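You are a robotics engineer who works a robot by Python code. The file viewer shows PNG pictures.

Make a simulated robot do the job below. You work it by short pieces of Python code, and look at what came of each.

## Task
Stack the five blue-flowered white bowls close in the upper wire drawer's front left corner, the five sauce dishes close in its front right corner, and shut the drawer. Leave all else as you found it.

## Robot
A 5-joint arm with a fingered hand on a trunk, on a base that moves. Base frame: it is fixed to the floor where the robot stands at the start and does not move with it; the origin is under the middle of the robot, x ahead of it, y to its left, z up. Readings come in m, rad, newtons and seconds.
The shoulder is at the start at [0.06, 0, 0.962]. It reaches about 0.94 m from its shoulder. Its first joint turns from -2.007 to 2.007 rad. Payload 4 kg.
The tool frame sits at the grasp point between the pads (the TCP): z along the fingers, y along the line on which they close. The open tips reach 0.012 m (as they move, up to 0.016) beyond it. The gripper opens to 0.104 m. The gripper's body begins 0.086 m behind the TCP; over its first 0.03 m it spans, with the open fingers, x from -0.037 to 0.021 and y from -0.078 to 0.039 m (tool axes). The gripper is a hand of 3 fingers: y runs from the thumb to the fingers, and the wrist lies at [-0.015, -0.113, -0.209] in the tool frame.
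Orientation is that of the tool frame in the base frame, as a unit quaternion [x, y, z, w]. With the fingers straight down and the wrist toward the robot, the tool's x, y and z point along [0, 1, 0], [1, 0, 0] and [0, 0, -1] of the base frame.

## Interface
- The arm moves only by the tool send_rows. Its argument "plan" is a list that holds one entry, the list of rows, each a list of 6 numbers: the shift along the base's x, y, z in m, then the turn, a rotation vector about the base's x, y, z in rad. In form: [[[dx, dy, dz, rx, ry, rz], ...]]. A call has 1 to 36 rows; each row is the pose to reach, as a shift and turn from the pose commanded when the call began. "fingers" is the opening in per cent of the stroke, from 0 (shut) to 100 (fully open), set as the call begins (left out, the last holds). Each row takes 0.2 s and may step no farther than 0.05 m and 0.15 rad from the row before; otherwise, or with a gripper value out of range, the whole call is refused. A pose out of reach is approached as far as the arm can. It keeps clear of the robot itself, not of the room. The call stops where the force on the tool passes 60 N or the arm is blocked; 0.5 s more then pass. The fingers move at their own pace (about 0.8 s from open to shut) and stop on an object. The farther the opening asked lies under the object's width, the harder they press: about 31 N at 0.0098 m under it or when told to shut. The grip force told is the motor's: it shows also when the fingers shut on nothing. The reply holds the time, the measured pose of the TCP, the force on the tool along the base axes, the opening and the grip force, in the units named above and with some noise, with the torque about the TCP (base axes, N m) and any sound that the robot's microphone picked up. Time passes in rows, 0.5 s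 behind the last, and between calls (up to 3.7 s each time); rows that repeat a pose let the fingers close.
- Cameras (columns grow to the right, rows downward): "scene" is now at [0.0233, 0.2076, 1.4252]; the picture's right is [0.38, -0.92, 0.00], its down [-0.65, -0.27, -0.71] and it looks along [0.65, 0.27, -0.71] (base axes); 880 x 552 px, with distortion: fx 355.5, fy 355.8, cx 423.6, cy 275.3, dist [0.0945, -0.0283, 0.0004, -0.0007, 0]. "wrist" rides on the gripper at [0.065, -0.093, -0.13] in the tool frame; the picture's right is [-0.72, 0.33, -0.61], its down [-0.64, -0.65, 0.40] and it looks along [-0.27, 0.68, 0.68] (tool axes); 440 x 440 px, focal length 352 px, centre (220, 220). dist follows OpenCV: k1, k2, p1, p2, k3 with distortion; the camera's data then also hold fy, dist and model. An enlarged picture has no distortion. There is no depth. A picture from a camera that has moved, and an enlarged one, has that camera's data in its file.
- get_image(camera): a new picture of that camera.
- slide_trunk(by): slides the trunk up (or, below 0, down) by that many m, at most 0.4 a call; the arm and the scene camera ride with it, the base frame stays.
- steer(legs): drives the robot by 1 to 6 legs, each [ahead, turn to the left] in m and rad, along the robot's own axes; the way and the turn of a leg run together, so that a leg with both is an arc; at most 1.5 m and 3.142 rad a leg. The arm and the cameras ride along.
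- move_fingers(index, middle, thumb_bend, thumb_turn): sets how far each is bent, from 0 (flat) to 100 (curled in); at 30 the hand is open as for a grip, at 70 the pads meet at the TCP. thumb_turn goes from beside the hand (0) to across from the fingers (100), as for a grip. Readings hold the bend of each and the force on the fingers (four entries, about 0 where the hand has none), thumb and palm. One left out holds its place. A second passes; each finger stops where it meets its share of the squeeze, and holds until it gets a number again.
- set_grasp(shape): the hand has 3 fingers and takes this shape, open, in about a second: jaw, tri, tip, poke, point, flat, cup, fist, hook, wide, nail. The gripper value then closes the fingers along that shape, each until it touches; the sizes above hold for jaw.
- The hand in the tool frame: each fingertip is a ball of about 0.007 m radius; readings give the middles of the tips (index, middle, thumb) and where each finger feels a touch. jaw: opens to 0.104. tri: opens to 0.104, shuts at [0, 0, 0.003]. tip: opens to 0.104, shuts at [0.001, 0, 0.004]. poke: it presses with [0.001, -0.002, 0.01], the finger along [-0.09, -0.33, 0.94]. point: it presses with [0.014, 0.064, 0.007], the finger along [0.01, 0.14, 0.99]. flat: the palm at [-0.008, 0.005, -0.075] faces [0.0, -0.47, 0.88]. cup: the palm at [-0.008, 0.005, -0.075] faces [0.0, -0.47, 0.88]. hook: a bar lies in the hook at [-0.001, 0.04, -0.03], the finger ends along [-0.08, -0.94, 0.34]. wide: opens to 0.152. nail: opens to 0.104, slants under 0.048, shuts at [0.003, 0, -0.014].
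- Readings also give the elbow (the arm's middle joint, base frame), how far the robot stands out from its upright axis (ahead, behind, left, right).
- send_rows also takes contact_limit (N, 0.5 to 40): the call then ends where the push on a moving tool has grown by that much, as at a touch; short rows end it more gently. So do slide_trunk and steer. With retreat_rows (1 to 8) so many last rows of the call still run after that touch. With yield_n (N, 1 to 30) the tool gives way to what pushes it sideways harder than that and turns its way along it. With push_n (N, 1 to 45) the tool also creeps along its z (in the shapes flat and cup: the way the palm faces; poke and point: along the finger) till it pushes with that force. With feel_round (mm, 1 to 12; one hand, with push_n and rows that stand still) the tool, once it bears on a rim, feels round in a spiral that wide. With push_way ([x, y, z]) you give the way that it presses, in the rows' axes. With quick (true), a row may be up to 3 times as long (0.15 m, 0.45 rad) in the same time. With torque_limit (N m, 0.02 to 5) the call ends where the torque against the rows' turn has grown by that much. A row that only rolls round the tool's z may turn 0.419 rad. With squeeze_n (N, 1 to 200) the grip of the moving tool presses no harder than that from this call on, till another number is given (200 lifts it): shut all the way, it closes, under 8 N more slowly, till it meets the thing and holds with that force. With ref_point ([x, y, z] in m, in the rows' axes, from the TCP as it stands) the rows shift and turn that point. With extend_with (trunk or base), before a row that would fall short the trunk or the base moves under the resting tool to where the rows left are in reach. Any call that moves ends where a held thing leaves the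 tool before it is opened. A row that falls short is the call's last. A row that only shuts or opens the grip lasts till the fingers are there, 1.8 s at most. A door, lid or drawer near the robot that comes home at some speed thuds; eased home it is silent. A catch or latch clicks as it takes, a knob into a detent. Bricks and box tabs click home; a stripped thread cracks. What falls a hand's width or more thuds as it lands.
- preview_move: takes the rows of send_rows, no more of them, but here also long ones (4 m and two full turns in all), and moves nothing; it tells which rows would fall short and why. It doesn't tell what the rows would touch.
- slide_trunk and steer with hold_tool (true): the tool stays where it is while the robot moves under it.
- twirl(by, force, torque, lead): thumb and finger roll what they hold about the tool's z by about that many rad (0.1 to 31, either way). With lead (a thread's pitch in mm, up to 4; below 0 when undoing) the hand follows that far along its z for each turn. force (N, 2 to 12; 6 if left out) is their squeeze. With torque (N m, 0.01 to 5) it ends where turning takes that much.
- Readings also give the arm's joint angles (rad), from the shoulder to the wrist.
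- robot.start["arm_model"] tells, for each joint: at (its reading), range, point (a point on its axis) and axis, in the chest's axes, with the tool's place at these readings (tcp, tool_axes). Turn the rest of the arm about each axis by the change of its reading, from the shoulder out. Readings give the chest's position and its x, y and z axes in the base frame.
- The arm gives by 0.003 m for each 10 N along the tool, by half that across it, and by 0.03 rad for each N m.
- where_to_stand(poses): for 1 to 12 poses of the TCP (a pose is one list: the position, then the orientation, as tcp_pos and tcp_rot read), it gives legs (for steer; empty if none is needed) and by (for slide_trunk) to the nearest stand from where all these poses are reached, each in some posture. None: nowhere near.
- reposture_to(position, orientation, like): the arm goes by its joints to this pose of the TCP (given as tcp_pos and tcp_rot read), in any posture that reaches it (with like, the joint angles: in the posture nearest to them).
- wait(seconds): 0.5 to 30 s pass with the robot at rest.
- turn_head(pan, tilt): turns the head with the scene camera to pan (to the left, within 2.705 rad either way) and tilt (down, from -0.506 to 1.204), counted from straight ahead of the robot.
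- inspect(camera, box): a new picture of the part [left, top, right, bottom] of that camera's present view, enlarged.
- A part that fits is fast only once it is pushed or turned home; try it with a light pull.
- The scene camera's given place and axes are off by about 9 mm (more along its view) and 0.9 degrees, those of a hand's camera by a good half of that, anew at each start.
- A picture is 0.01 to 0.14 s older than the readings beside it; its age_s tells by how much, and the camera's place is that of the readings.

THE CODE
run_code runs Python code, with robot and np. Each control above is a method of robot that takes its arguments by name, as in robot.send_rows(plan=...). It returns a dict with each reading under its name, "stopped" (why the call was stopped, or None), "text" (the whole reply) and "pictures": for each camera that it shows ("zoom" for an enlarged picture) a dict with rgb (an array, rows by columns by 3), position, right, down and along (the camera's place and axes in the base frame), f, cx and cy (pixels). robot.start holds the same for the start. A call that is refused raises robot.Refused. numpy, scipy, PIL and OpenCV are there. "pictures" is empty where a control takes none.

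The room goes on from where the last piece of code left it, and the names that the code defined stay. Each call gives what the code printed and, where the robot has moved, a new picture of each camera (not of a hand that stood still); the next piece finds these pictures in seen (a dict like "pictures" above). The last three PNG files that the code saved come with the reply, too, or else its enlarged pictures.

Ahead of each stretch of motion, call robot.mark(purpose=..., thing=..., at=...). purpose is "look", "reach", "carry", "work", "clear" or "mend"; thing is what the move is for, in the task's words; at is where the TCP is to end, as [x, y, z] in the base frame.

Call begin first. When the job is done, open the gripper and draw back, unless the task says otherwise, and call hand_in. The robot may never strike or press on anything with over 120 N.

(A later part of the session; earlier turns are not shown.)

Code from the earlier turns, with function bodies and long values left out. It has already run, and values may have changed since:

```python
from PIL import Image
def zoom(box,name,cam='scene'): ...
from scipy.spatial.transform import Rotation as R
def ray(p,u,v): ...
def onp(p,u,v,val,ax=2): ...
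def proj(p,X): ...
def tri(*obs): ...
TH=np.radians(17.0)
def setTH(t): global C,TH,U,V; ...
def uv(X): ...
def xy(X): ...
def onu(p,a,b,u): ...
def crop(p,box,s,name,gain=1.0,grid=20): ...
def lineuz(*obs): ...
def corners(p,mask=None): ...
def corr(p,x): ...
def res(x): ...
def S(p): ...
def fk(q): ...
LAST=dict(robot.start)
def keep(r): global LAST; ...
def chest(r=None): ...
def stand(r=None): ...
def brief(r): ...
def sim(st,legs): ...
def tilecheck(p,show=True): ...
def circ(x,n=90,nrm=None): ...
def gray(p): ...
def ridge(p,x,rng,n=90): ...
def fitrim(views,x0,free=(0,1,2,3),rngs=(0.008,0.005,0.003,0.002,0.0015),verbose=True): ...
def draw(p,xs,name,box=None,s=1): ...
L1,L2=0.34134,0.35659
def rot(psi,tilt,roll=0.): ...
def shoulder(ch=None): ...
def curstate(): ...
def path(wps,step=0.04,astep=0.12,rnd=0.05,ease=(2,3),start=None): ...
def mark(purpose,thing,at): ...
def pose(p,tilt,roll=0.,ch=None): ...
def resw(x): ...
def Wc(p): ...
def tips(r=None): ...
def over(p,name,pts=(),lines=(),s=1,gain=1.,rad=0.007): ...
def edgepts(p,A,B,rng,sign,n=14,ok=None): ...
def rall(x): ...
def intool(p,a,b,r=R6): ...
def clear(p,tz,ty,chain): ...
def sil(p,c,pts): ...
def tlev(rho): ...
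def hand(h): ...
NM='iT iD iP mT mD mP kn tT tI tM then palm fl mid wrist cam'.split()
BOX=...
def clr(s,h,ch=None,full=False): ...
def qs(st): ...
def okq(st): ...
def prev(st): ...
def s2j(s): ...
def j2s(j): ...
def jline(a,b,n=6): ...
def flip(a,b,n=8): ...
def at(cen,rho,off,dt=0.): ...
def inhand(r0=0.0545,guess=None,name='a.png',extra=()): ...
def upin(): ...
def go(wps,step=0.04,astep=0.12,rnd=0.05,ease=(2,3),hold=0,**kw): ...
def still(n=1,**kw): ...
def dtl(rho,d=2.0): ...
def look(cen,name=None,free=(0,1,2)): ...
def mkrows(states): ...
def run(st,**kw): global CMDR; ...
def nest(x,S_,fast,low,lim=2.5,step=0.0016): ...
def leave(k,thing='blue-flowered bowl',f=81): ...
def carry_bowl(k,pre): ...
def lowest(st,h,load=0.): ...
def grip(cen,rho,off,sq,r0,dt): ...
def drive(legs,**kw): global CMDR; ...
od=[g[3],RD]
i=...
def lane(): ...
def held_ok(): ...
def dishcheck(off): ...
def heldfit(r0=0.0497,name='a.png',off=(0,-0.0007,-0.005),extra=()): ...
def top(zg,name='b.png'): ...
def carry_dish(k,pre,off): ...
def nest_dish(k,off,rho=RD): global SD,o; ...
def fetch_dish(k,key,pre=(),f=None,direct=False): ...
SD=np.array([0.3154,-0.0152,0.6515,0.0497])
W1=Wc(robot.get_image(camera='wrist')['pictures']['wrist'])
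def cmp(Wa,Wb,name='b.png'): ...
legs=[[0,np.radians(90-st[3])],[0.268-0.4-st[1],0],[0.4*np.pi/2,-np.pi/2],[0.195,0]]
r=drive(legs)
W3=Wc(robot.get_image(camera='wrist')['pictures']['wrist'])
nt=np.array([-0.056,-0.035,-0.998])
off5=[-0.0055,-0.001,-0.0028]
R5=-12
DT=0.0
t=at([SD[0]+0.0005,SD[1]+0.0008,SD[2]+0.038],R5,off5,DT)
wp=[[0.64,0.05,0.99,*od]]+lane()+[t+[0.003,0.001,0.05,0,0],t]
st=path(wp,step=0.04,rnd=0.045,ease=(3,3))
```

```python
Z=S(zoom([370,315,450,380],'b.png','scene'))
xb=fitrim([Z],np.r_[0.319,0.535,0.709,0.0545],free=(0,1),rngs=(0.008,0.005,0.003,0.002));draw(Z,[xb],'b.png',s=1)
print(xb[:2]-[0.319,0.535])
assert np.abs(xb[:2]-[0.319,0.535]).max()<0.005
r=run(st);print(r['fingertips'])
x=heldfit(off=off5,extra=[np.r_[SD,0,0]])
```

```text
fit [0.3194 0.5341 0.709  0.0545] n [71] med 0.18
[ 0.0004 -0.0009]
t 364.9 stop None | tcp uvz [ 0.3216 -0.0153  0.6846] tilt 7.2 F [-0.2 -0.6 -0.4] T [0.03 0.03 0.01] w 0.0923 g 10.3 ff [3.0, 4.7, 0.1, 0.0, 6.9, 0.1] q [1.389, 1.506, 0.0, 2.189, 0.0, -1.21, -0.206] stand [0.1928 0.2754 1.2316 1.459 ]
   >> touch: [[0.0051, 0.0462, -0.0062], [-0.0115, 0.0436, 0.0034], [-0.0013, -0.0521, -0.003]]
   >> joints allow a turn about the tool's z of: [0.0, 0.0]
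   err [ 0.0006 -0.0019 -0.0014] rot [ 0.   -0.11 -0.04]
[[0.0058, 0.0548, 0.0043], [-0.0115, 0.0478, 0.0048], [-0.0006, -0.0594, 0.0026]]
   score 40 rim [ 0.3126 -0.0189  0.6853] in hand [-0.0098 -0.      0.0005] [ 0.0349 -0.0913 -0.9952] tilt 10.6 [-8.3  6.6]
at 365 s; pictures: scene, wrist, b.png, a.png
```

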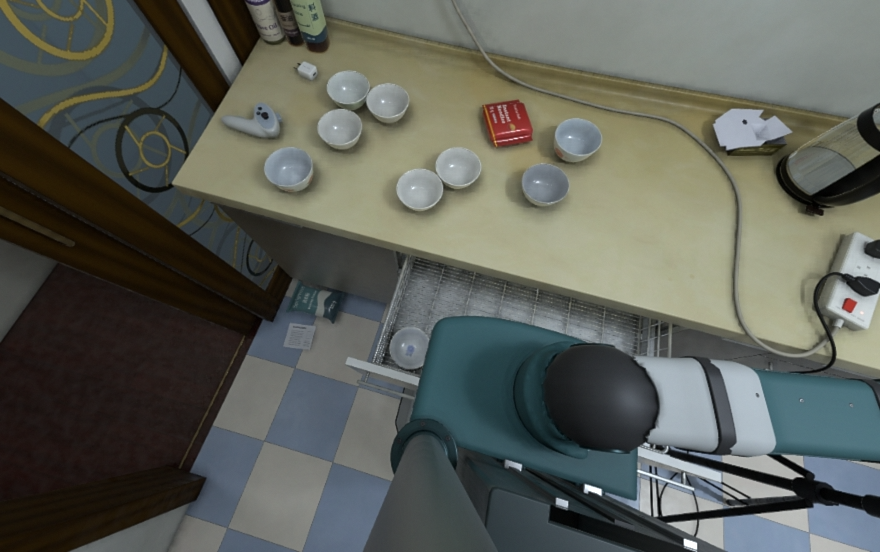

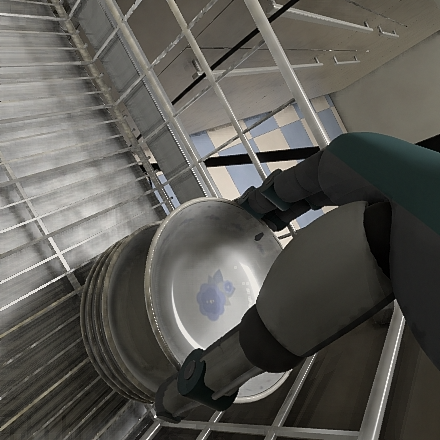

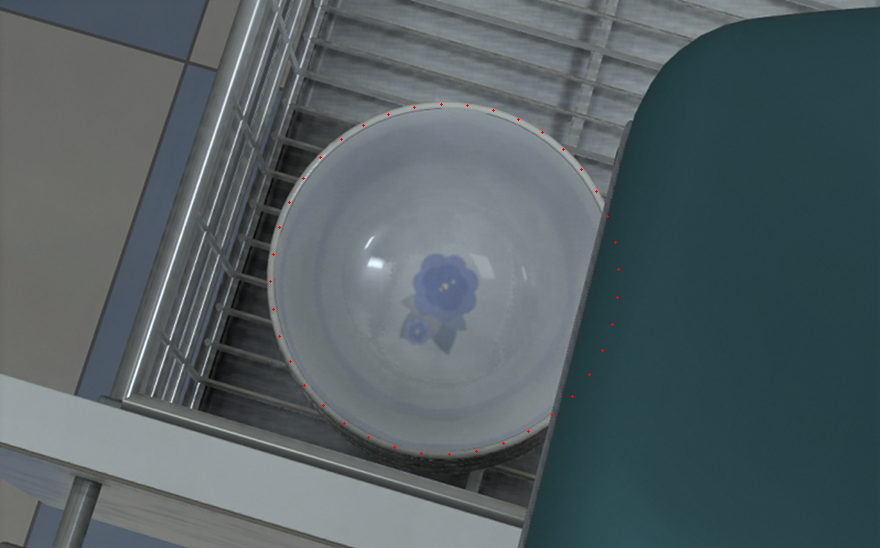

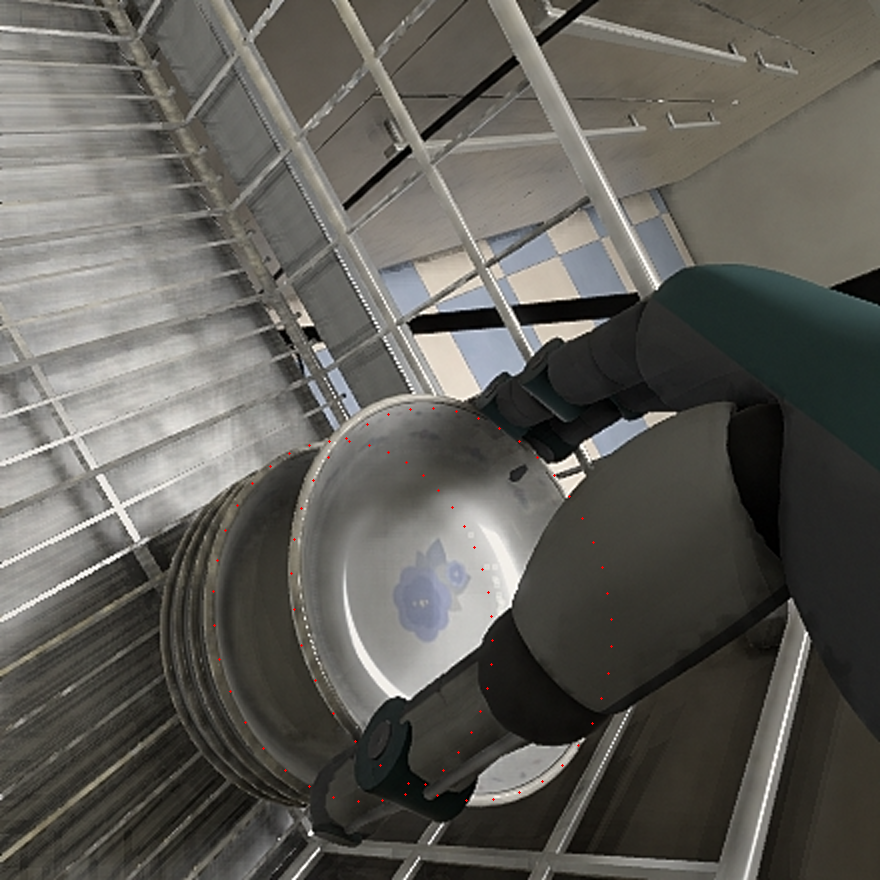

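```python
W4=Wc(robot.get_image(camera='wrist')['pictures']['wrist']);cmp(W1,W4)
assert held_ok()
SD0=SD.copy()
t1=at([SD[0]+0.0005,SD[1]+0.0013,SD[2]+0.022],R5,off5,DT);t2=t1-[0,0,0.018,0,0];o=list(t1[3:]);print(clr(t2,0.0625,full=True))
go([t1],step=0.009,astep=0.06,ease=(1,1))
r=go([t2],step=0.0016,ease=(0,0),contact_limit=2.5);hgt=uv(r['tcp_pos'])[2]-off5[2]-SD[2];print('rim over stack %.4f'%hgt)
assert r['stopped'] and hgt<0.018
s0=leave(5,'sauce dish',74);print(LAST['fingertips'])
xt=top(SD[2]+0.0085)
```

```text
flower shift px (right,down) 1.5 0.5 0.96
{'panel': (0.0121, 'wrist'), 'front': (0.0328, 'palm'), 'left': (0.475, 'cam'), 'right': (0.0031, 'mD'), 'counter': (0.1458, 'cam')}
t 365.8 stop None | tcp uvz [ 0.3217 -0.0128  0.6706] tilt 7.2 F [ 0.6 -0.5 -0.8] T [0. 0. 0.] w 0.0899 g 10.2 ff [2.9, 5.8, 0.0, 0.1, 9.0, 0.0] q [1.389, 1.552, 0.0, 2.147, 0.0, -1.213, -0.206] stand [0.1928 0.2753 1.2316 1.459 ]
   >> touch: [[0.0055, 0.0466, -0.0078], [-0.0112, 0.0439, 0.0019], [0.0002, -0.052, -0.001]]
   >> joints allow a turn about the tool's z of: [0.0, 0.0]
   err [0.0007 0.0001 0.0006] rot [ 0.   -0.11 -0.02]
t 367.9 stop stopped in row 8: the force on the tool changed by as much as was asked; the commanded pose now lies on the row's line, as far along as the tool got | tcp uvz [ 0.3216 -0.0125  0.6617] tilt 7.2 F [-0.1 -0.4  0.7] T [-0.06 -0.02  0.  ] w 0.096 g 9.6 ff [2.9, 7.2, 0.0, 0.0, 8.5, 0.0] q [1.388, 1.578, 0.0, 2.121, 0.0, -1.215, -0.206] stand [0.1927 0.2754 1.2316 1.459 ]
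   >> touch: [[0.0056, 0.0466, -0.0078], [-0.0098, 0.045, 0.0038], [-0.0006, -0.0519, 0.0001]]
   >> joints allow a turn about the tool's z of: [0.0, 0.0]
   >> stopped in row 8: the force on the tool changed by as much as was asked; the commanded pose now lies on the row's line, as far along as the tool got
   err [0.0006 0.0005 0.0097] rot [-0.23 -0.24 -0.12]
rim over stack 0.0130
t 373.0 stop None | tcp uvz [ 0.3215 -0.0124  0.6615] tilt 7.2 F [-0.6 -0.   0.6] T [ 0.03  0.01 -0.01] w 0.1081 g 0.0 ff [0.1, 0.0, 0.1, 0.0, 0.0, 0.0] q [1.388, 1.576, 0.0, 2.121, 0.0, -1.211, -0.206] stand [0.1928 0.2754 1.2316 1.459 ]
   >> mean force: [-0.03, -0.02, 0.04]
   >> joints allow a turn about the tool's z of: [0.0, 0.0]
[[0.0056, 0.0594, 0.0027], [-0.0113, 0.0648, 0.0018], [-0.0008, -0.0635, 0.0005]]
   fit [ 0.3138 -0.0156  0.6593  0.0497 -0.001   0.0368] n [52] med 0.16
   top tilt [-0.1  2.1]
at 373 s; pictures: scene, wrist, b.png
```

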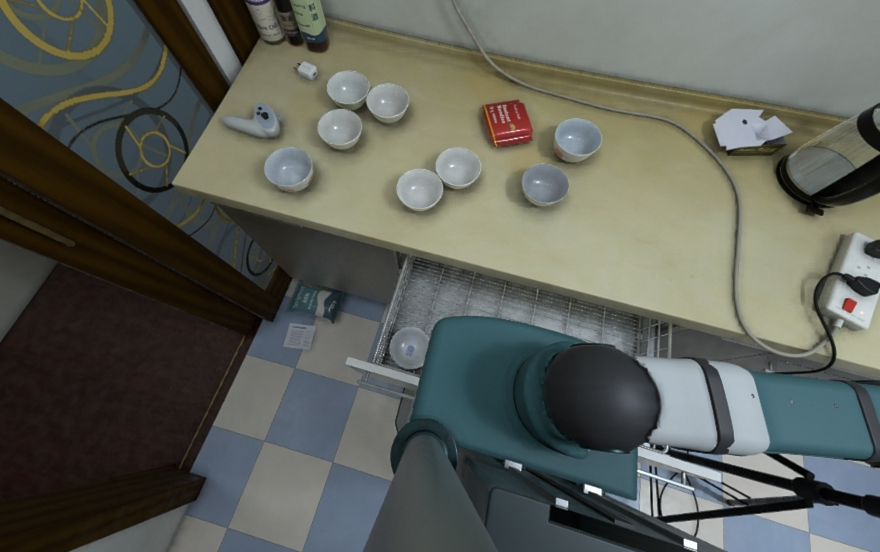

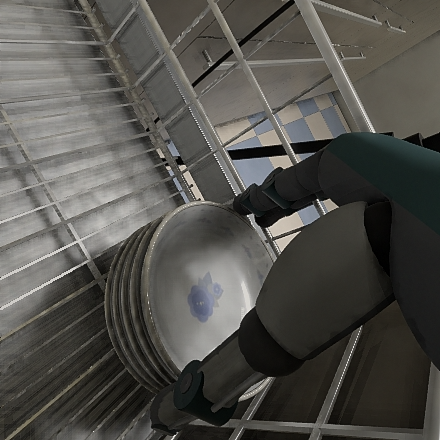

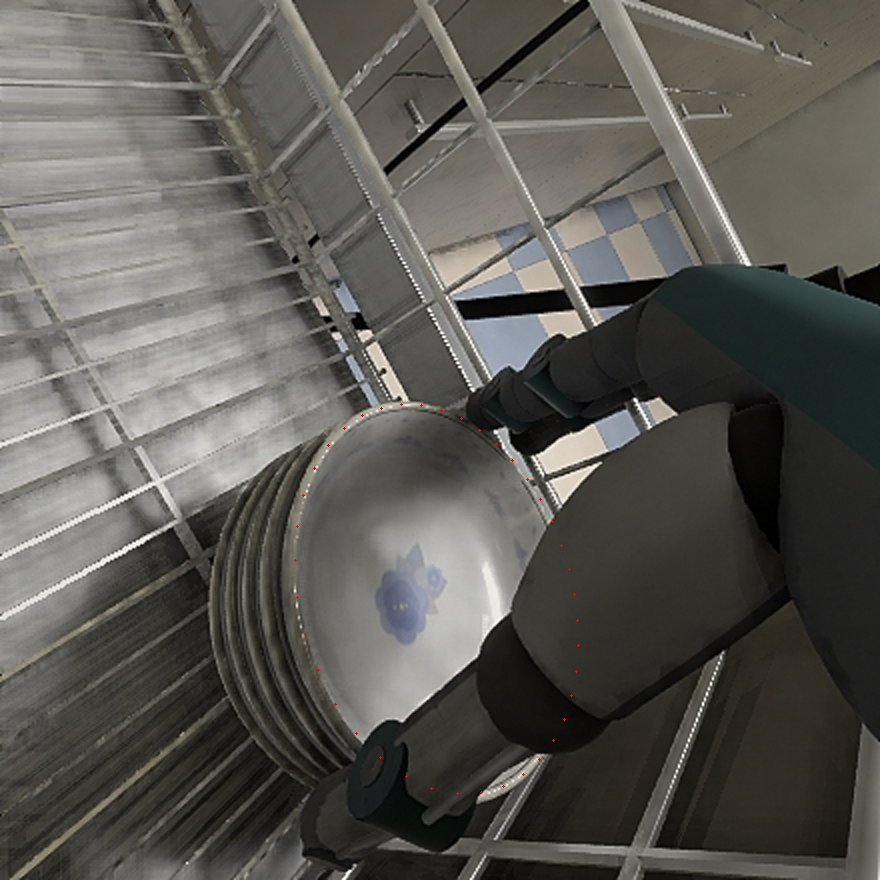

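```python
SD=np.array([0.3145,-0.0154,0.6595,0.0497])
print(BOX);print(NM)
```

```text
{'panel': ([0.226, -0.14, 0.55], [0.2436, 0.658, 0.829]), 'front': ([0.24, -0.1, 0.58], [0.2565, 0.617, 0.739]), 'left': ([0.25, 0.6095, 0.58], [0.71, 0.617, 0.739]), 'right': ([0.25, -0.0985, 0.58], [0.71, -0.091, 0.739]), 'counter': ([0.523, -3, 0.835], [1.2, 1.25, 0.881])}
['iT', 'iD', 'iP', 'mT', 'mD', 'mP', 'kn', 'tT', 'tI', 'tM', 'then', 'palm', 'fl', 'mid', 'wrist', 'cam']
at 373 s; pictures: none, as the robot has not moved
```

```python
c0,h0=chest();print(c0,h0)
def chf(u,v,z,hd): return (xy([u,v,z]),TH+np.radians(hd))
def HC():
    H=hand(0.008).copy()
    H[1,1:3]=[0.022,-0.014];H[2,1:3]=[0.036,-0.036];H[4,1:3]=[0.026,-0.012];H[5,1:3]=[0.04,-0.034];H[8,1:3]=[-0.02,-0.018];H[9,1:3]=[-0.036,-0.045]
    return H
def pushclr(s,pu,ch):
    Rr=pose(xy(s[:3]),s[3],s[4],ch)[0];H=HC();X=(Rr.apply(H[:,:3])+xy(s[:3]))@C.T
    dh=np.hypot(X[:,0]-(pu-0.026),X[:,2]-0.799)-0.006-H[:,3]
    dl=np.hypot(X[:,0]-(0.54),X[:,2]-0.52)-0.006-H[:,3]
    dc=np.hypot(np.maximum(0.5234-X[:,0],0),np.maximum(0.837-X[:,2],0))-H[:,3]
    dp=pu-X[:,0]-H[:,3]
    return dh.min().round(3),dl.min().round(3),dc.min().round(3),np.sort(dp)[[0,3]].round(3),NM[dp.argmin()]
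for cz in (1.2316,1.1,1.0,0.9):
  for su in (-0.15,-0.2,-0.25,-0.3,-0.35):
    ch=chf(su,0.265,cz,1.46)
    for tilt in (45,55,65,75):
      for z in (0.70,0.73):
        Q=np.array([np.r_[(i:=pose(xy([u,0.275,z]),tilt,0,ch)[1])['q'],i['D']] for u in (0.17,0.22,0.3,0.4,0.565)])
        ok=not((Q[:,1]<-0.31)|(Q[:,1]>2.7)|(Q[:,2]>2.5)|(Q[:,4]>0.68)|(np.abs(Q[:,3])>1.9)).any()
        if ok: print(cz,su,tilt,z,Q[0].round(2),Q[-1].round(2),pushclr([0.556,0.275,z,tilt,0],0.566,ch))
```

```text
[0.1024 0.3202 1.2316] 0.3267784979866322
1.0 -0.35 45 0.7 [ 0.04  1.13  2.38 -1.8   0.33] [ 0.03  1.52  0.8  -0.61  0.67] (np.float64(0.001), np.float64(0.161), np.float64(0.041), array([-0.008, -0.004]), 'mD')
1.0 -0.35 45 0.73 [ 0.04  1.02  2.45 -1.76  0.31] [ 0.03  1.43  0.89 -0.61  0.66] (np.float64(-0.011), np.float64(0.191), np.float64(0.011), array([-0.008, -0.004]), 'mD')
at 373 s; pictures: none, as the robot has not moved
```

```python
res=[]
for cz in (1.2316,1.1,1.0,0.95,0.9,0.85,0.8):
  for su in (-0.15,-0.2,-0.25,-0.3,-0.33,-0.36,-0.39,-0.42):
    ch=chf(su,0.265,cz,1.46)
    for tilt in (50,55,60,65,75):
      for z in (0.68,0.70):
        Q=np.array([np.r_[(i:=pose(xy([u,0.275,z]),tilt,0,ch)[1])['q'],i['D']] for u in (0.19,0.22,0.3,0.4,0.565)])
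        ok=not((Q[:,1]<-0.31)|(Q[:,1]>2.7)|(Q[:,2]>2.54)|(Q[:,4]>0.688)|(np.abs(Q[:,3])>1.96)).any()
        if ok: print(cz,su,tilt,z,Q[0].round(2),Q[-1].round(3),pushclr([0.556,0.275,z,tilt,0],0.566,ch))
print(shoulder(),L1,L2)
```

```text
6, -0.002]), 'mD')
1.0 -0.33 50 0.7 [ 0.04  1.2   2.34 -1.92  0.34] [ 0.033  1.488  0.943 -0.807  0.652] (np.float64(0.008), np.float64(0.16), np.float64(0.044), array([-0.006, -0.002]), 'mD')
1.0 -0.36 50 0.68 [ 0.04  1.24  2.23 -1.84  0.37] [ 0.033  1.695  0.556 -0.629  0.688] (np.float64(0.025), np.float64(0.14), np.float64(0.064), array([-0.006, -0.002]), 'mD')
1.0 -0.36 50 0.7 [ 0.04  1.17  2.28 -1.83  0.36] [ 0.033  1.611  0.668 -0.656  0.68 ] (np.float64(0.008), np.float64(0.16), np.float64(0.044), array([-0.006, -0.002]), 'mD')
1.0 -0.36 55 0.7 [ 0.04  1.24  2.23 -1.94  0.37] [ 0.033  1.675  0.601 -0.74   0.685] (np.float64(0.014), np.float64(0.157), np.float64(0.048), array([-0.003,  0.   ]), 'mD')
0.95 -0.33 50 0.68 [ 0.04  1.1   2.42 -1.89  0.32] [ 0.033  1.401  1.027 -0.805  0.641] (np.float64(0.025), np.float64(0.14), np.float64(0.064), array([-0.006, -0.002]), 'mD')
0.95 -0.33 50 0.7 [ 0.04  1.02  2.46 -1.86  0.3 ] [ 0.033  1.348  1.074 -0.799  0.635] (np.float64(0.008), np.float64(0.16), np.float64(0.044), array([-0.006, -0.002]), 'mD')
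0.95 -0.36 50 0.68 [ 0.04  1.07  2.34 -1.79  0.34] [ 0.033  1.508  0.788 -0.673  0.67 ] (np.float64(0.025), np.float64(0.14), np.float64(0.064), array([-0.006, -0.002]), 'mD')
0.95 -0.36 50 0.7 [ 0.04  1.    2.38 -1.77  0.33] [ 0.033  1.448  0.85  -0.675  0.663] (np.float64(0.008), np.float64(0.16), np.float64(0.044), array([-0.006, -0.002]), 'mD')
0.95 -0.36 55 0.68 [ 0.04  1.14  2.31 -1.91  0.35] [ 0.033  1.56   0.745 -0.77   0.674] (np.float64(0.031), np.float64(0.137), np.float64(0.068), array([-0.003,  0.   ]), 'mD')
0.95 -0.36 55 0.7 [ 0.04  1.08  2.35 -1.89  0.34] [ 0.033  1.496  0.817 -0.777  0.667] (np.float64(0.014), np.float64(0.157), np.float64(0.048), array([-0.003,  0.   ]), 'mD')
0.9 -0.33 50 0.68 [ 0.04  0.91  2.52 -1.81  0.28] [ 0.033  1.271  1.134 -0.782  0.626] (np.float64(0.025), np.float64(0.14), np.float64(0.064), array([-0.006, -0.002]), 'mD')
0.9 -0.33 55 0.68 [ 0.04  0.99  2.49 -1.94  0.3 ] [ 0.033  1.314  1.115 -0.893  0.629] (np.float64(0.031), np.float64(0.137), np.float64(0.068), array([-0.003,  0.   ]), 'mD')
0.9 -0.33 55 0.7 [ 0.04  0.92  2.53 -1.91  0.28] [ 0.033  1.264  1.153 -0.881  0.623] (np.float64(0.014), np.float64(0.157), np.float64(0.048), array([-0.003,  0.   ]), 'mD')
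0.9 -0.36 50 0.68 [ 0.04  0.9   2.44 -1.72  0.31] [ 0.033  1.367  0.924 -0.667  0.655] (np.float64(0.025), np.float64(0.14), np.float64(0.064), array([-0.006, -0.002]), 'mD')
0.9 -0.36 50 0.7 [ 0.04  0.82  2.48 -1.67  0.3 ] [ 0.033  1.316  0.964 -0.657  0.65 ] (np.float64(0.008), np.float64(0.16), np.float64(0.044), array([-0.006, -0.002]), 'mD')
0.9 -0.36 55 0.68 [ 0.04  0.97  2.41 -1.85  0.32] [ 0.033  1.409  0.902 -0.776  0.657] (np.float64(0.031), np.float64(0.137), np.float64(0.068), array([-0.003,  0.   ]), 'mD')
0.9 -0.36 55 0.7 [ 0.04  0.9   2.45 -1.81  0.31] [ 0.033  1.356  0.949 -0.769  0.652] (np.float64(0.014), np.float64(0.157), np.float64(0.048), array([-0.003,  0.   ]), 'mD')
0.9 -0.36 60 0.7 [ 0.04  0.98  2.41 -1.94  0.32] [ 0.033  1.406  0.913 -0.869  0.656] (np.float64(0.021), np.float64(0.155), np.float64(0.054), array([-0.003,  0.003]), 'mT')
0.9 -0.39 50 0.68 [ 0.04  0.89  2.36 -1.63  0.33] [ 0.033  1.51   0.621 -0.508  0.684] (np.float64(0.025), np.float64(0.14), np.float64(0.064), array([-0.006, -0.002]), 'mD')
0.9 -0.39 50 0.7 [ 0.04  0.82  2.39 -1.59  0.32] [ 0.033  1.449  0.684 -0.51   0.679] (np.float64(0.008), np.float64(0.16), np.float64(0.044), array([-0.006, -0.002]), 'mD')
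0.9 -0.39 55 0.68 [ 0.04  0.96  2.33 -1.76  0.34] [ 0.033  1.558  0.586 -0.608  0.686] (np.float64(0.031), np.float64(0.137), np.float64(0.068), array([-0.003,  0.   ]), 'mD')
0.9 -0.39 55 0.7 [ 0.04  0.89  2.37 -1.73  0.33] [ 0.033  1.491  0.662 -0.617  0.681] (np.float64(0.014), np.float64(0.157), np.float64(0.048), array([-0.003,  0.   ]), 'mD')
0.9 -0.39 60 0.7 [ 0.04  0.97  2.34 -1.85  0.34] [ 0.033  1.55   0.604 -0.706  0.685] (np.float64(0.021), np.float64(0.155), np.float64(0.054), array([-0.003,  0.003]), 'mT')
0.85 -0.36 50 0.68 [ 0.04  0.71  2.52 -1.6   0.28] [ 0.033  1.246  1.013 -0.636  0.643] (np.float64(0.025), np.float64(0.14), np.float64(0.064), array([-0.006, -0.002]), 'mD')
0.85 -0.36 55 0.68 [ 0.04  0.79  2.5  -1.75  0.29] [ 0.033  1.282  1.005 -0.751  0.644] (np.float64(0.031), np.float64(0.137), np.float64(0.068), array([-0.003,  0.   ]), 'mD')
0.85 -0.36 55 0.7 [ 0.04  0.71  2.53 -1.7   0.28] [ 0.033  1.236  1.035 -0.736  0.64 ] (np.float64(0.014), np.float64(0.157), np.float64(0.048), array([-0.003,  0.   ]), 'mD')
0.85 -0.36 60 0.68 [ 0.04  0.87  2.47 -1.89  0.3 ] [ 0.033  1.327  0.979 -0.857  0.648] (np.float64(0.037), np.float64(0.135), np.float64(0.073), array([-0.003,  0.003]), 'mT')
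0.85 -0.36 60 0.7 [ 0.04  0.79  2.5  -1.84  0.29] [ 0.033  1.279  1.015 -0.845  0.643] (np.float64(0.021), np.float64(0.155), np.float64(0.054), array([-0.003,  0.003]), 'mT')
0.85 -0.39 50 0.68 [ 0.04  0.71  2.43 -1.52  0.31] [ 0.033  1.37   0.754 -0.501  0.673] (np.float64(0.025), np.float64(0.14), np.float64(0.064), array([-0.006, -0.002]), 'mD')
0.85 -0.39 50 0.7 [ 0.04  0.64  2.46 -1.47  0.3 ] [ 0.033  1.323  0.789 -0.489  0.67 ] (np.float64(0.008), np.float64(0.16), np.float64(0.044), array([-0.006, -0.002]), 'mD')
0.85 -0.39 55 0.68 [ 0.04  0.79  2.42 -1.67  0.32] [ 0.033  1.405  0.745 -0.615  0.674] (np.float64(0.031), np.float64(0.137), np.float64(0.068), array([-0.003,  0.   ]), 'mD')
0.85 -0.39 55 0.7 [ 0.04  0.71  2.44 -1.62  0.31] [ 0.033  1.355  0.787 -0.606  0.67 ] (np.float64(0.014), np.float64(0.157), np.float64(0.048), array([-0.003,  0.   ]), 'mD')
0.85 -0.39 60 0.68 [ 0.04  0.86  2.39 -1.8   0.33] [ 0.033  1.455  0.708 -0.714  0.677] (np.float64(0.037), np.float64(0.135), np.float64(0.073), array([-0.003,  0.003]), 'mT')
0.85 -0.39 60 0.7 [ 0.04  0.79  2.42 -1.76  0.32] [ 0.033  1.4    0.759 -0.71   0.672] (np.float64(0.021), np.float64(0.155), np.float64(0.054), array([-0.003,  0.003]), 'mT')
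0.85 -0.39 65 0.68 [ 0.04  0.93  2.35 -1.92  0.34] [ 0.033  1.521  0.636 -0.796  0.683] (np.float64(0.044), np.float64(0.133), np.float64(0.079), array([-0.002,  0.005]), 'mT')
0.85 -0.39 65 0.7 [ 0.04  0.86  2.39 -1.89  0.33] [ 0.033  1.459  0.702 -0.799  0.678] (np.float64(0.028), np.float64(0.153), np.float64(0.059), array([-0.002,  0.005]), 'mT')
0.8 -0.36 65 0.68 [ 0.04  0.75  2.52 -1.91  0.29] [ 0.033  1.259  1.027 -0.924  0.642] (np.float64(0.044), np.float64(0.133), np.float64(0.079), array([-0.002,  0.005]), 'mT')
0.8 -0.39 50 0.68 [ 0.04  0.53  2.48 -1.39  0.3 ] [ 0.033  1.258  0.828 -0.463  0.666] (np.float64(0.025), np.float64(0.14), np.float64(0.064), array([-0.006, -0.002]), 'mD')
0.8 -0.39 50 0.7 [ 0.04  0.45  2.5  -1.33  0.29] [ 0.033  1.219  0.845 -0.442  0.664] (np.float64(0.008), np.float64(0.16), np.float64(0.044), array([-0.006, -0.002]), 'mD')
0.8 -0.39 55 0.68 [ 0.04  0.6   2.48 -1.54  0.3 ] [ 0.033  1.286  0.834 -0.585  0.665] (np.float64(0.031), np.float64(0.137), np.float64(0.068), array([-0.003,  0.   ]), 'mD')
0.8 -0.39 55 0.7 [ 0.04  0.53  2.49 -1.49  0.29] [ 0.033  1.244  0.858 -0.566  0.662] (np.float64(0.014), np.float64(0.157), np.float64(0.048), array([-0.003,  0.   ]), 'mD')
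0.8 -0.39 60 0.68 [ 0.04  0.68  2.46 -1.69  0.3 ] [ 0.033  1.326  0.818 -0.695  0.667] (np.float64(0.037), np.float64(0.135), np.float64(0.073), array([-0.003,  0.003]), 'mT')
0.8 -0.39 60 0.7 [ 0.04  0.6   2.48 -1.64  0.3 ] [ 0.033  1.281  0.847 -0.679  0.664] (np.float64(0.021), np.float64(0.155), np.float64(0.054), array([-0.003,  0.003]), 'mT')
0.8 -0.39 65 0.68 [ 0.04  0.76  2.43 -1.82  0.31] [ 0.033  1.378  0.776 -0.792  0.671] (np.float64(0.044), np.float64(0.133), np.float64(0.079), array([-0.002,  0.005]), 'mT')
0.8 -0.39 65 0.7 [ 0.04  0.68  2.46 -1.78  0.3 ] [ 0.033  1.329  0.813 -0.781  0.667] (np.float64(0.028), np.float64(0.153), np.float64(0.059), array([-0.002,  0.005]), 'mT')
(array([0.1592, 0.3395, 1.2316]), np.float64(0.3267784979866322)) 0.34134 0.35659
at 373 s; pictures: none, as the robot has not moved
```

```python
s0=curstate();s0[3:]=o
w1=[s0+[0.0005,-0.001,0.022,0,0],s0+[0.003,0,0.08,0,0],[0.331,-0.012,0.785,1.5,-12]]
st=path(w1,step=0.03,rnd=0.03,ease=(3,2));print(st,[clr(s,0.0635) for s in st])
mark('clear','sauce dish 5',np.array(w1[-1]))
r=run(st)
xt=top(0.6595)
```

```text
[[  0.3217  -0.0127   0.6684   0.5787 -11.8646]
 [  0.3221  -0.0131   0.6821   0.5983 -11.9572]
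 [  0.3229  -0.013    0.7028   0.6066 -11.9968]
 [  0.3243  -0.0126   0.7303   0.6534 -12.    ]
 [  0.327   -0.0122   0.7577   0.9505 -12.    ]
 [  0.3296  -0.0121   0.7759   1.3136 -12.    ]
 [  0.331   -0.012    0.785    1.5    -12.    ]] [0.0024, 0.0021, 0.0022, 0.0057, 0.0174, 0.0335, 0.0422]
t 374.8 stop None | tcp uvz [ 0.3305 -0.011   0.7862] tilt 7.3 F [-0.  -0.7 -0.3] T [-0.    0.02  0.03] w 0.1084 g 0.0 ff [0.1, 0.0, 0.0, 0.1, 0.0, 0.0] q [1.358, 1.201, 0.0, 2.47, 0.0, -1.197, -0.208] stand [0.1928 0.2755 1.2316 1.459 ]
   >> joints allow a turn about the tool's z of: [0.0, 0.0]
   err [-0.0005  0.001   0.0012] rot [ 0.41 -0.01 -0.2 ]
   fit [ 0.3153 -0.0138  0.66    0.0497  0.0046 -0.0044] n [87] med 0.1
   top tilt [ 0.3 -0.3]
at 375 s; pictures: scene, wrist, b.png
```

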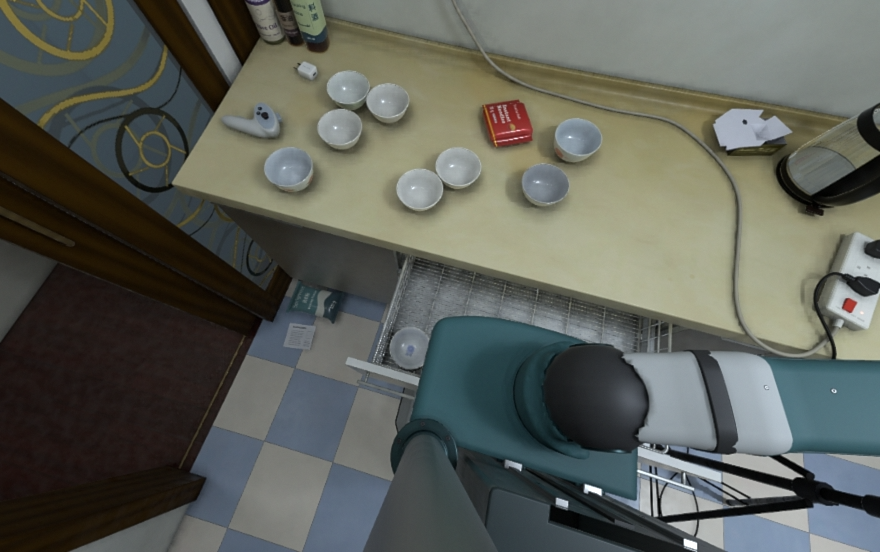

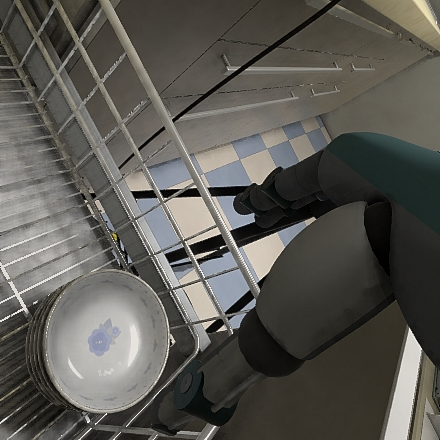

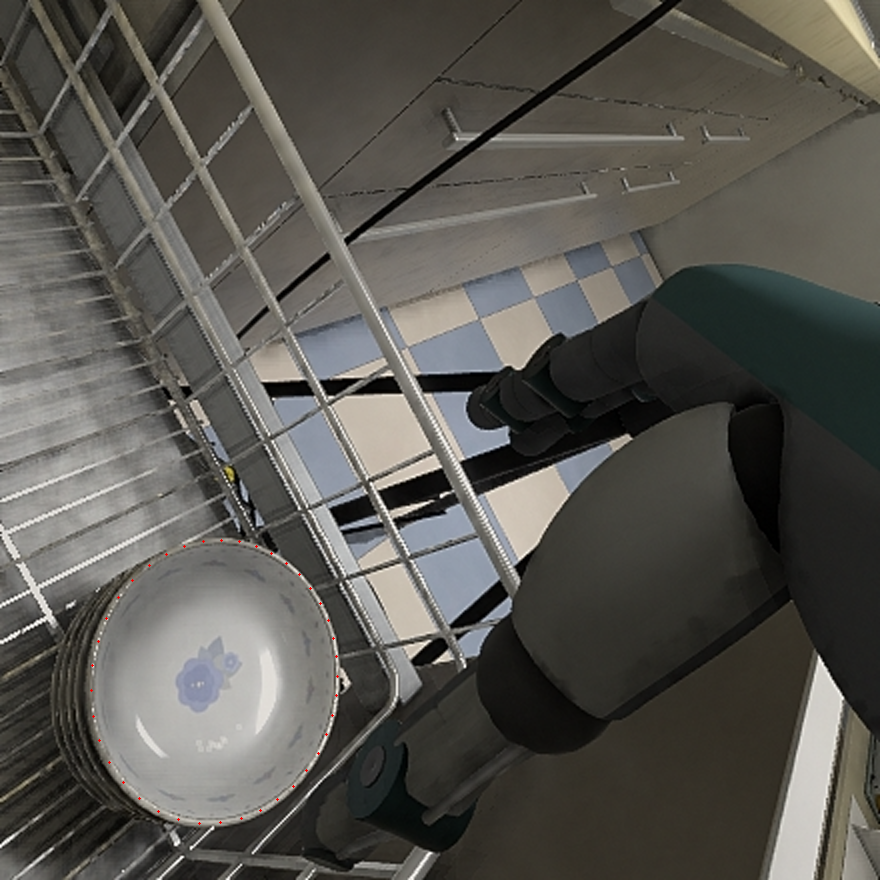

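```python
zoom([250,55,430,200],'a.png');zoom([385,105,615,225],'b.png')
fin=[0.193+0.54,0.275+0.014,1.05,60,0]
mid=[0.44,-0.09,0.975,5,-12]
wp=[[0.365,-0.065,0.86,2.5,-12],mid]+jline(mid,fin,6)
st=path(wp,step=0.045,astep=0.13,rnd=0.045,ease=(2,3))
print(len(st));print(np.c_[st,qs(st),lowest(st,0.0635),[clr(s,0.0635) for s in st]].round(3));print(okq(st));print(robot.preview_move(plan=[mkrows(st)])['text'])
```

```text
20
[[  0.336  -0.019   0.797   1.439 -11.93    1.348   1.153   2.484  -1.166   0.296   9.      0.052]
 [  0.346  -0.035   0.819   1.81  -11.954   1.329   1.055   2.497  -1.087   0.292   9.      0.068]
 [  0.363  -0.057   0.853   2.409 -11.986   1.299   0.91    2.507  -0.963   0.289   9.      0.085]
 [  0.384  -0.071   0.889   3.123 -11.999   1.256   0.771   2.519  -0.848   0.285   9.      0.097]
 [  0.407  -0.079   0.925   3.903 -12.      1.206   0.636   2.527  -0.735   0.282   9.      0.083]
 [  0.434  -0.085   0.958   5.138 -11.89    1.152   0.522   2.52   -0.636   0.284   9.      0.087]
 [  0.473  -0.082   0.976   8.689 -11.193   1.066   0.492   2.515  -0.662   0.286   0.976   0.095]
 [  0.515  -0.07    0.978  13.421 -10.163   0.97    0.529   2.512  -0.779   0.287   0.983   0.09 ]
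 [  0.554  -0.053   0.981  18.1    -9.142   0.876   0.568   2.509  -0.897   0.288   0.992   0.074]
 [  0.592  -0.03    0.985  22.692  -8.14    0.783   0.605   2.507  -1.012   0.289   0.953   0.072]
 [  0.625  -0.003   0.991  27.226  -7.151   0.692   0.643   2.504  -1.126   0.29    0.954   0.073]
 [  0.655   0.029   0.997  31.693  -6.176   0.602   0.68    2.501  -1.238   0.29    0.955   0.074]
 [  0.68    0.063   1.003  36.125  -5.209   0.513   0.717   2.499  -1.35    0.291   0.958   0.077]
 [  0.701   0.101   1.011  40.505  -4.254   0.425   0.753   2.496  -1.459   0.292   0.962   0.081]
 [  0.717   0.141   1.019  44.873  -3.3     0.337   0.789   2.493  -1.569   0.293   0.966   0.085]
 [  0.727   0.183   1.027  49.203  -2.356   0.25    0.825   2.49   -1.678   0.294   0.971   0.09 ]
 [  0.732   0.225   1.036  53.544  -1.409   0.163   0.861   2.487  -1.787   0.295   0.977   0.096]
 [  0.733   0.257   1.043  56.775  -0.704   0.098   0.888   2.484  -1.867   0.296   0.982   0.101]
 [  0.733   0.278   1.048  58.925  -0.235   0.054   0.905   2.479  -1.916   0.298   0.985   0.104]
 [  0.733   0.289   1.05   60.      0.      0.032   0.913   2.475  -1.939   0.299   0.987   0.106]]
True
every row is in reach
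fingertips at the last pose, as now bent (base frame): [[0.643, 0.508, 1.099], [0.65, 0.492, 1.104], [0.584, 0.484, 0.995]]
at 375 s; pictures: scene, wrist, a.png, b.png
```

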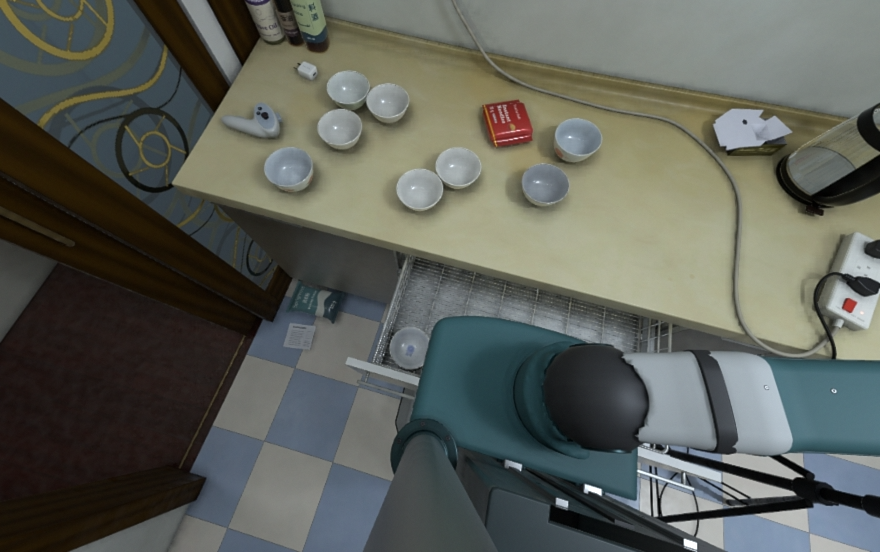

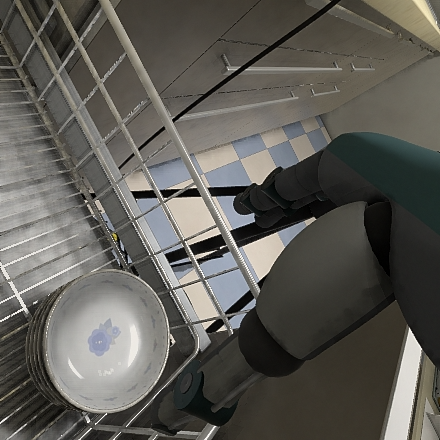

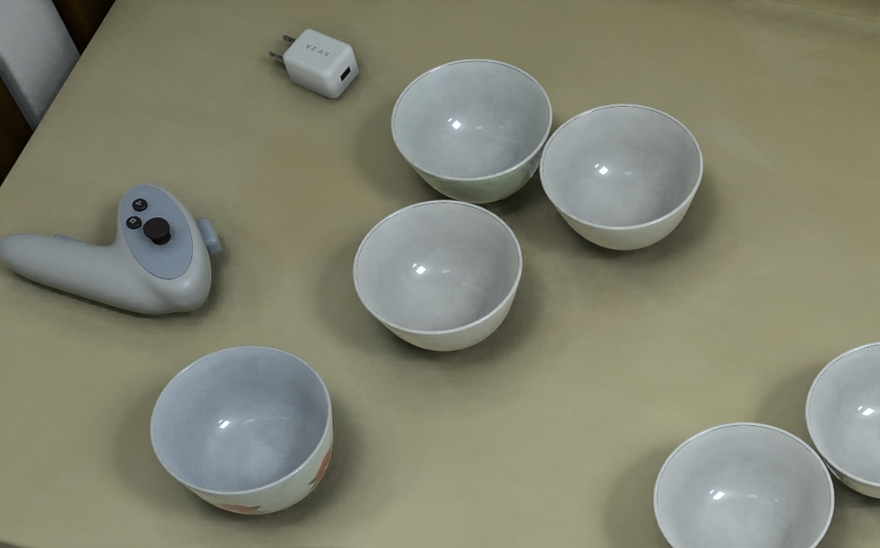

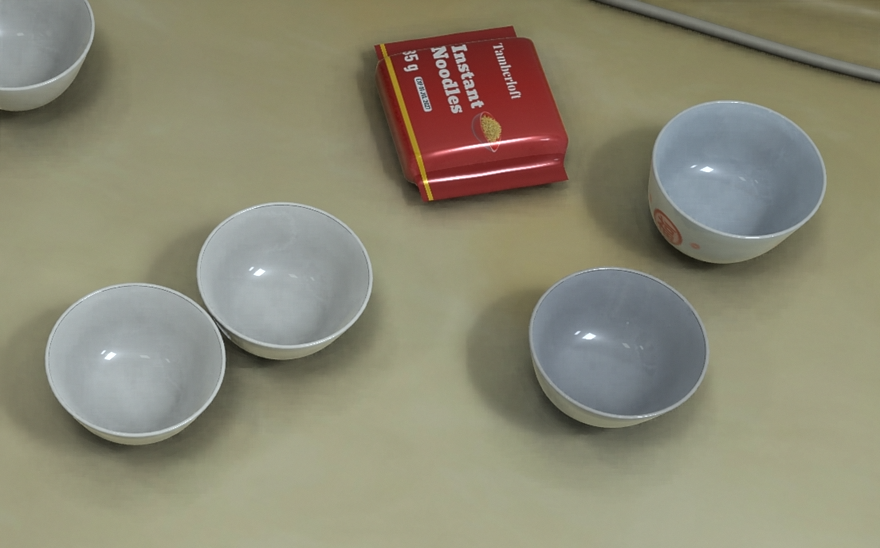

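```python
fin=[0.193+0.54,0.275+0.014,1.05,58,0]
wp=[[0.365,-0.065,0.86,2.5,-12],mid]+jline(mid,fin,6)
st=path(wp,step=0.045,astep=0.13,rnd=0.045,ease=(2,3))
mark('reach','upper wire drawer',np.array([0.214,0.27,0.69]))
r=run(st,fingers=0,squeeze_n=25);print(r['fingertips'])
assert not r['stopped']
s=stand();L=(s[0]+0.378)/np.cos(np.radians(s[3]))
r=drive([[-L,0]]);print(r['text'])
```

```text
t 379.3 stop None | tcp uvz [0.7344 0.2869 1.0493] tilt 57.9 F [ 0.4 -0.8 -0.1] T [-0.04  0.02  0.03] w 0.0408 g 0.0 ff [0.0, 0.1, 0.1, 0.0, 0.1, 0.1] q [0.037, 0.881, 0.0, 2.484, 0.0, -1.88, 0.0] stand [0.1927 0.2755 1.2316 1.459 ]
   >> joints allow a turn about the tool's z of: [0.0, 0.0]
   err [ 0.0014 -0.0021 -0.0007] rot [0.02 0.1  0.03]
[[0.0059, 0.0503, 0.0045], [-0.011, 0.0026, 0.0037], [0.0001, -0.0266, 0.0028]]
[[-0.378  0.261  1.459]]
t 383.1 stop None | tcp uvz [0.1674 0.2732 1.0493] tilt 58.0 F [-0.4 -0.4 -0.3] T [ 0.03 -0.02  0.02] w 0.0001 g 25.1 ff [0.0, 0.0, 0.0, 0.0, 0.1, 0.0] q [0.035, 0.881, 0.0, 2.484, 0.0, -1.878, 0.0] stand [-0.3736  0.2628  1.2307  1.1818]
clock: 383.1
tcp_pos: [0.0788, 0.3106, 1.0493]
tcp_rot: [0.523, 0.701, 0.388, 0.29]
force: [-0.3, -0.5, -0.3]
torque: [0.03, -0.01, 0.02]
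width: 0.0001
grip_force: 25.1
shape: wide
bend: [71.0, 71.0, 70.0, 100.0]
finger forces: [0.0, 0.0, 0.0, 0.0, 0.1, 0.0]
fingertips: [[0.0078, 0.005, 0.0034], [-0.01, 0.0017, 0.0027], [-0.001, 0.003, 0.0007]]
joint angles: [0.035, 0.881, 0.0, 2.484, 0.0, -1.878, 0.0]
elbow: [-0.1056, 0.2395, 1.4208]
trunk travel left (down, up): [-0.745, 0.245]
robot x, y, heading: [-0.4324, 0.1387, 0.324]
stands out: [0.556, 0.286, 0.326, 0.326]
chest position: [-0.4348, 0.1401, 1.2307]
chest axes: [[0.9486, 0.3164, 0.0003], [-0.3164, 0.9486, -0.0001], [-0.0003, 0.0, 1.0]]
head pan, tilt: [0.25, 1.199]
at 383 s; pictures: scene, wrist
```

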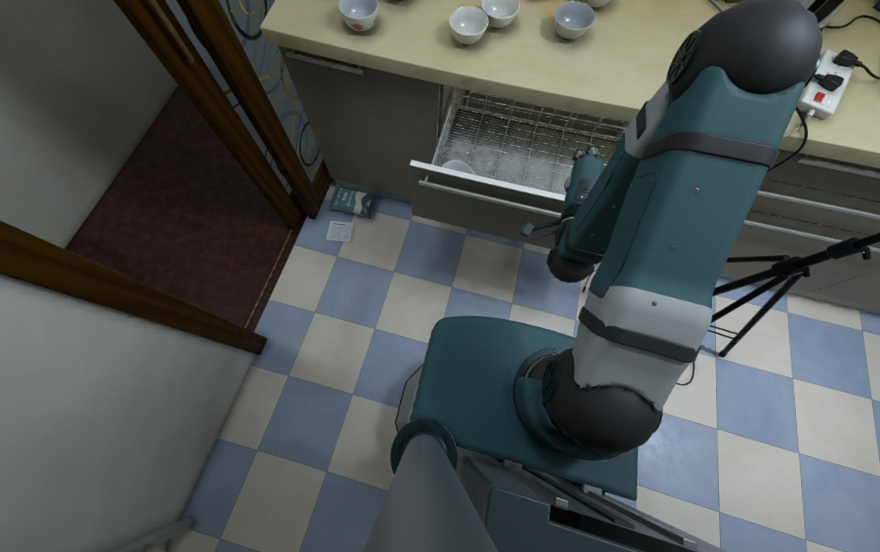

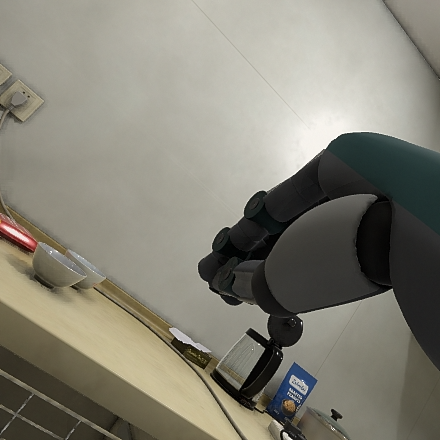

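```python
Z=S(zoom([400,140,590,260],'a.png'))
im=Image.fromarray(Z['rgb']);from PIL import ImageDraw
dr=ImageDraw.Draw(im)
for (u_,z_,col) in [(0.200,0.799,'red'),(0.226,0.829,'lime'),(0.2436,0.829,'yellow')]:
    P=proj(Z,np.array([xy([u_,v_,z_]) for v_ in np.linspace(0.25,0.658,18)]))
    for a,b in P: dr.ellipse([a-1.5,b-1.5,a+1.5,b+1.5],fill=col)
im.save('a.png')
print(pushclr([0.1674,0.273,0.76,58,0],0.226,None))
H=HC();X=(R.from_quat(LAST['tcp_rot']).apply(H[:,:3])+LAST['tcp_pos'])@C.T;print((X[:,0]+H[:,3]).round(3))
```

```text
(np.float64(0.017), np.float64(0.429), np.float64(0.347), array([0.046, 0.05 ]), 'mT')
[ 0.18   0.176  0.165  0.18   0.179  0.169  0.142  0.171  0.153  0.122  0.113  0.1    0.054  0.016 -0.025  0.017]
at 383 s; pictures: a.png
```

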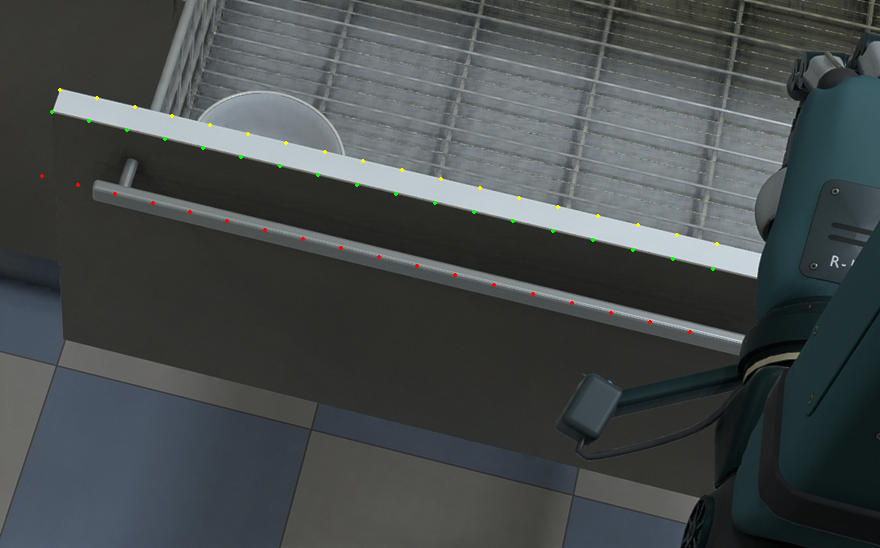

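```python
r=brief(robot.slide_trunk(by=-0.365));CMDR=None
s0=curstate();print(s0)
us=[s0[0]+0.008,0.188,0.200,0.208,0.214,0.219,0.225,0.233,0.244,0.258]+list(np.arange(0.275,0.48,0.02))+[0.492,0.505,0.514,0.520,0.524]
st=np.array([[u_,0.27,0.684,58,0] for u_ in us]);print(len(st),np.diff(us).round(3));print(okq(st));print(robot.preview_move(plan=[mkrows(st)])['text'])
print(robot.preview_move(plan=[mkrows(np.array([[0.565,0.27,0.684,58,0]]))])['text'],pushclr([0.555,0.27,0.684,58,0],0.566,None))
```

```text
t 388.0 stop None | tcp uvz [0.1678 0.2725 0.6854] tilt 58.0 F [ 0.3  0.1 -0.9] T [ 0.01 -0.01  0.  ] w 0.0001 g 25.2 ff [0.0, 0.0, 0.0, 0.0, 0.0, 0.1] q [0.035, 0.885, 0.0, 2.482, 0.0, -1.881, 0.0] stand [-0.3737  0.264   0.8686  1.1873]
[ 0.1678  0.2725  0.6854 57.8614  0.    ]
26 [0.012 0.012 0.008 0.006 0.005 0.006 0.008 0.011 0.014 0.017 0.02  0.02  0.02  0.02  0.02  0.02  0.02  0.02  0.02  0.02  0.017 0.013 0.009 0.006 0.004]
True
every row is in reach
fingertips at the last pose, as now bent (base frame): [[0.422, 0.422, 0.684], [0.426, 0.405, 0.683], [0.422, 0.413, 0.685]]
every row is in reach
fingertips at the last pose, as now bent (base frame): [[0.461, 0.435, 0.684], [0.465, 0.417, 0.683], [0.462, 0.426, 0.685]] (np.float64(0.032), np.float64(0.14), np.float64(0.067), array([-0.002,  0.003]), 'mT')
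at 388 s; pictures: scene, wrist
```

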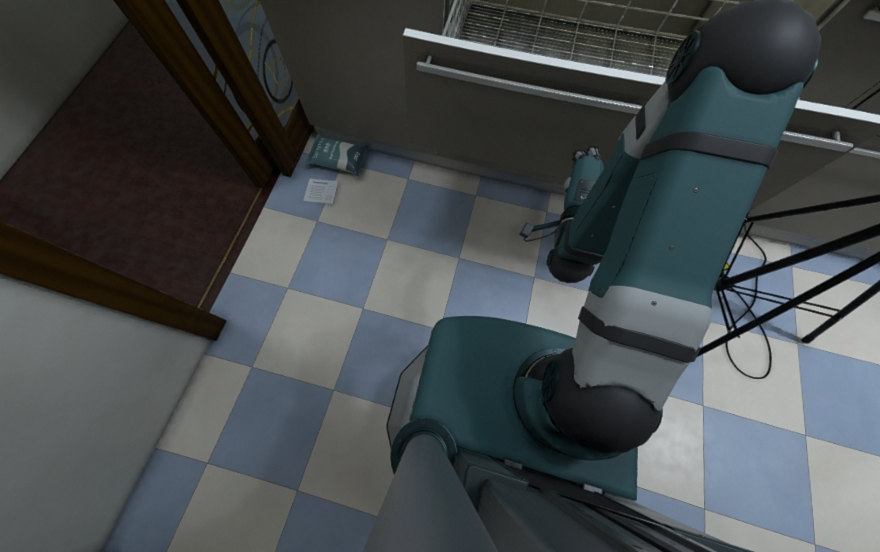

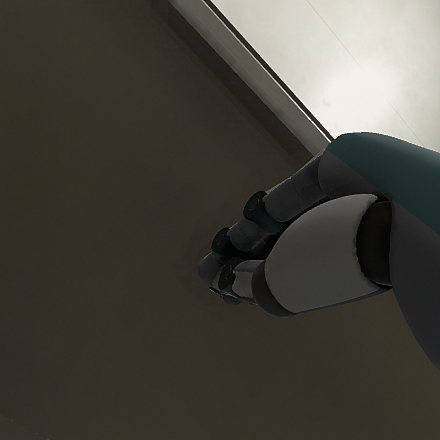

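```python
mark('work','upper wire drawer',np.array([0.554,0.27,0.684]))
r=run(st);print(r['fingertips'],r['text'])
```

```text
t 393.5 stop None | tcp uvz [0.523  0.2695 0.6823] tilt 58.0 F [-3.6 -0.8 -0.7] T [ 0.01 -0.01 -0.03] w 0.0001 g 25.0 ff [0.0, 2.0, 0.1, 0.0, 0.0, 0.0] q [0.031, 1.262, 0.0, 1.148, 0.0, -0.923, 0.0] stand [-0.3738  0.2639  0.8686  1.1873]
   >> touch: [-, [-0.01, 0.0212, 0.0011], -]
   >> joints allow a turn about the tool's z of: [0.0, 0.0]
   err [-0.001  -0.0005 -0.0017] rot [ 0.02 -0.04  0.  ]
[[0.0084, 0.0025, 0.0027], [-0.0101, 0.0015, 0.003], [-0.001, 0.003, 0.0007]] clock: 393.5
tcp_pos: [0.4194, 0.4126, 0.6823]
tcp_rot: [0.523, 0.701, 0.389, 0.29]
force: [-3.2, -1.8, -0.7]
torque: [0.01, -0.01, -0.03]
width: 0.0001
grip_force: 25.0
shape: wide
bend: [71.0, 72.0, 70.0, 100.0]
finger forces: [0.0, 2.0, 0.1, 0.0, 0.0, 0.0]
fingertips: [[0.0084, 0.0025, 0.0027], [-0.0101, 0.0015, 0.003], [-0.001, 0.003, 0.0007]]
touch: [-, [-0.01, 0.0212, 0.0011], -]
joint angles: [0.031, 1.262, 0.0, 1.148, 0.0, -0.923, 0.0]
elbow: [-0.0561, 0.2523, 0.9367]
joints allow a turn about the tool's z of: [0.0, 0.0]
trunk travel left (down, up): [-0.38, 0.61]
robot x, y, heading: [-0.4323, 0.1387, 0.326]
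stands out: [0.911, 0.286, 0.326, 0.326]
chest position: [-0.4353, 0.1411, 0.8686]
chest axes: [[0.9486, 0.3165, 0.0001], [-0.3165, 0.9486, -0.0001], [-0.0001, 0.0, 1.0]]
head pan, tilt: [0.25, 1.199]
at 394 s; pictures: scene, wrist
```

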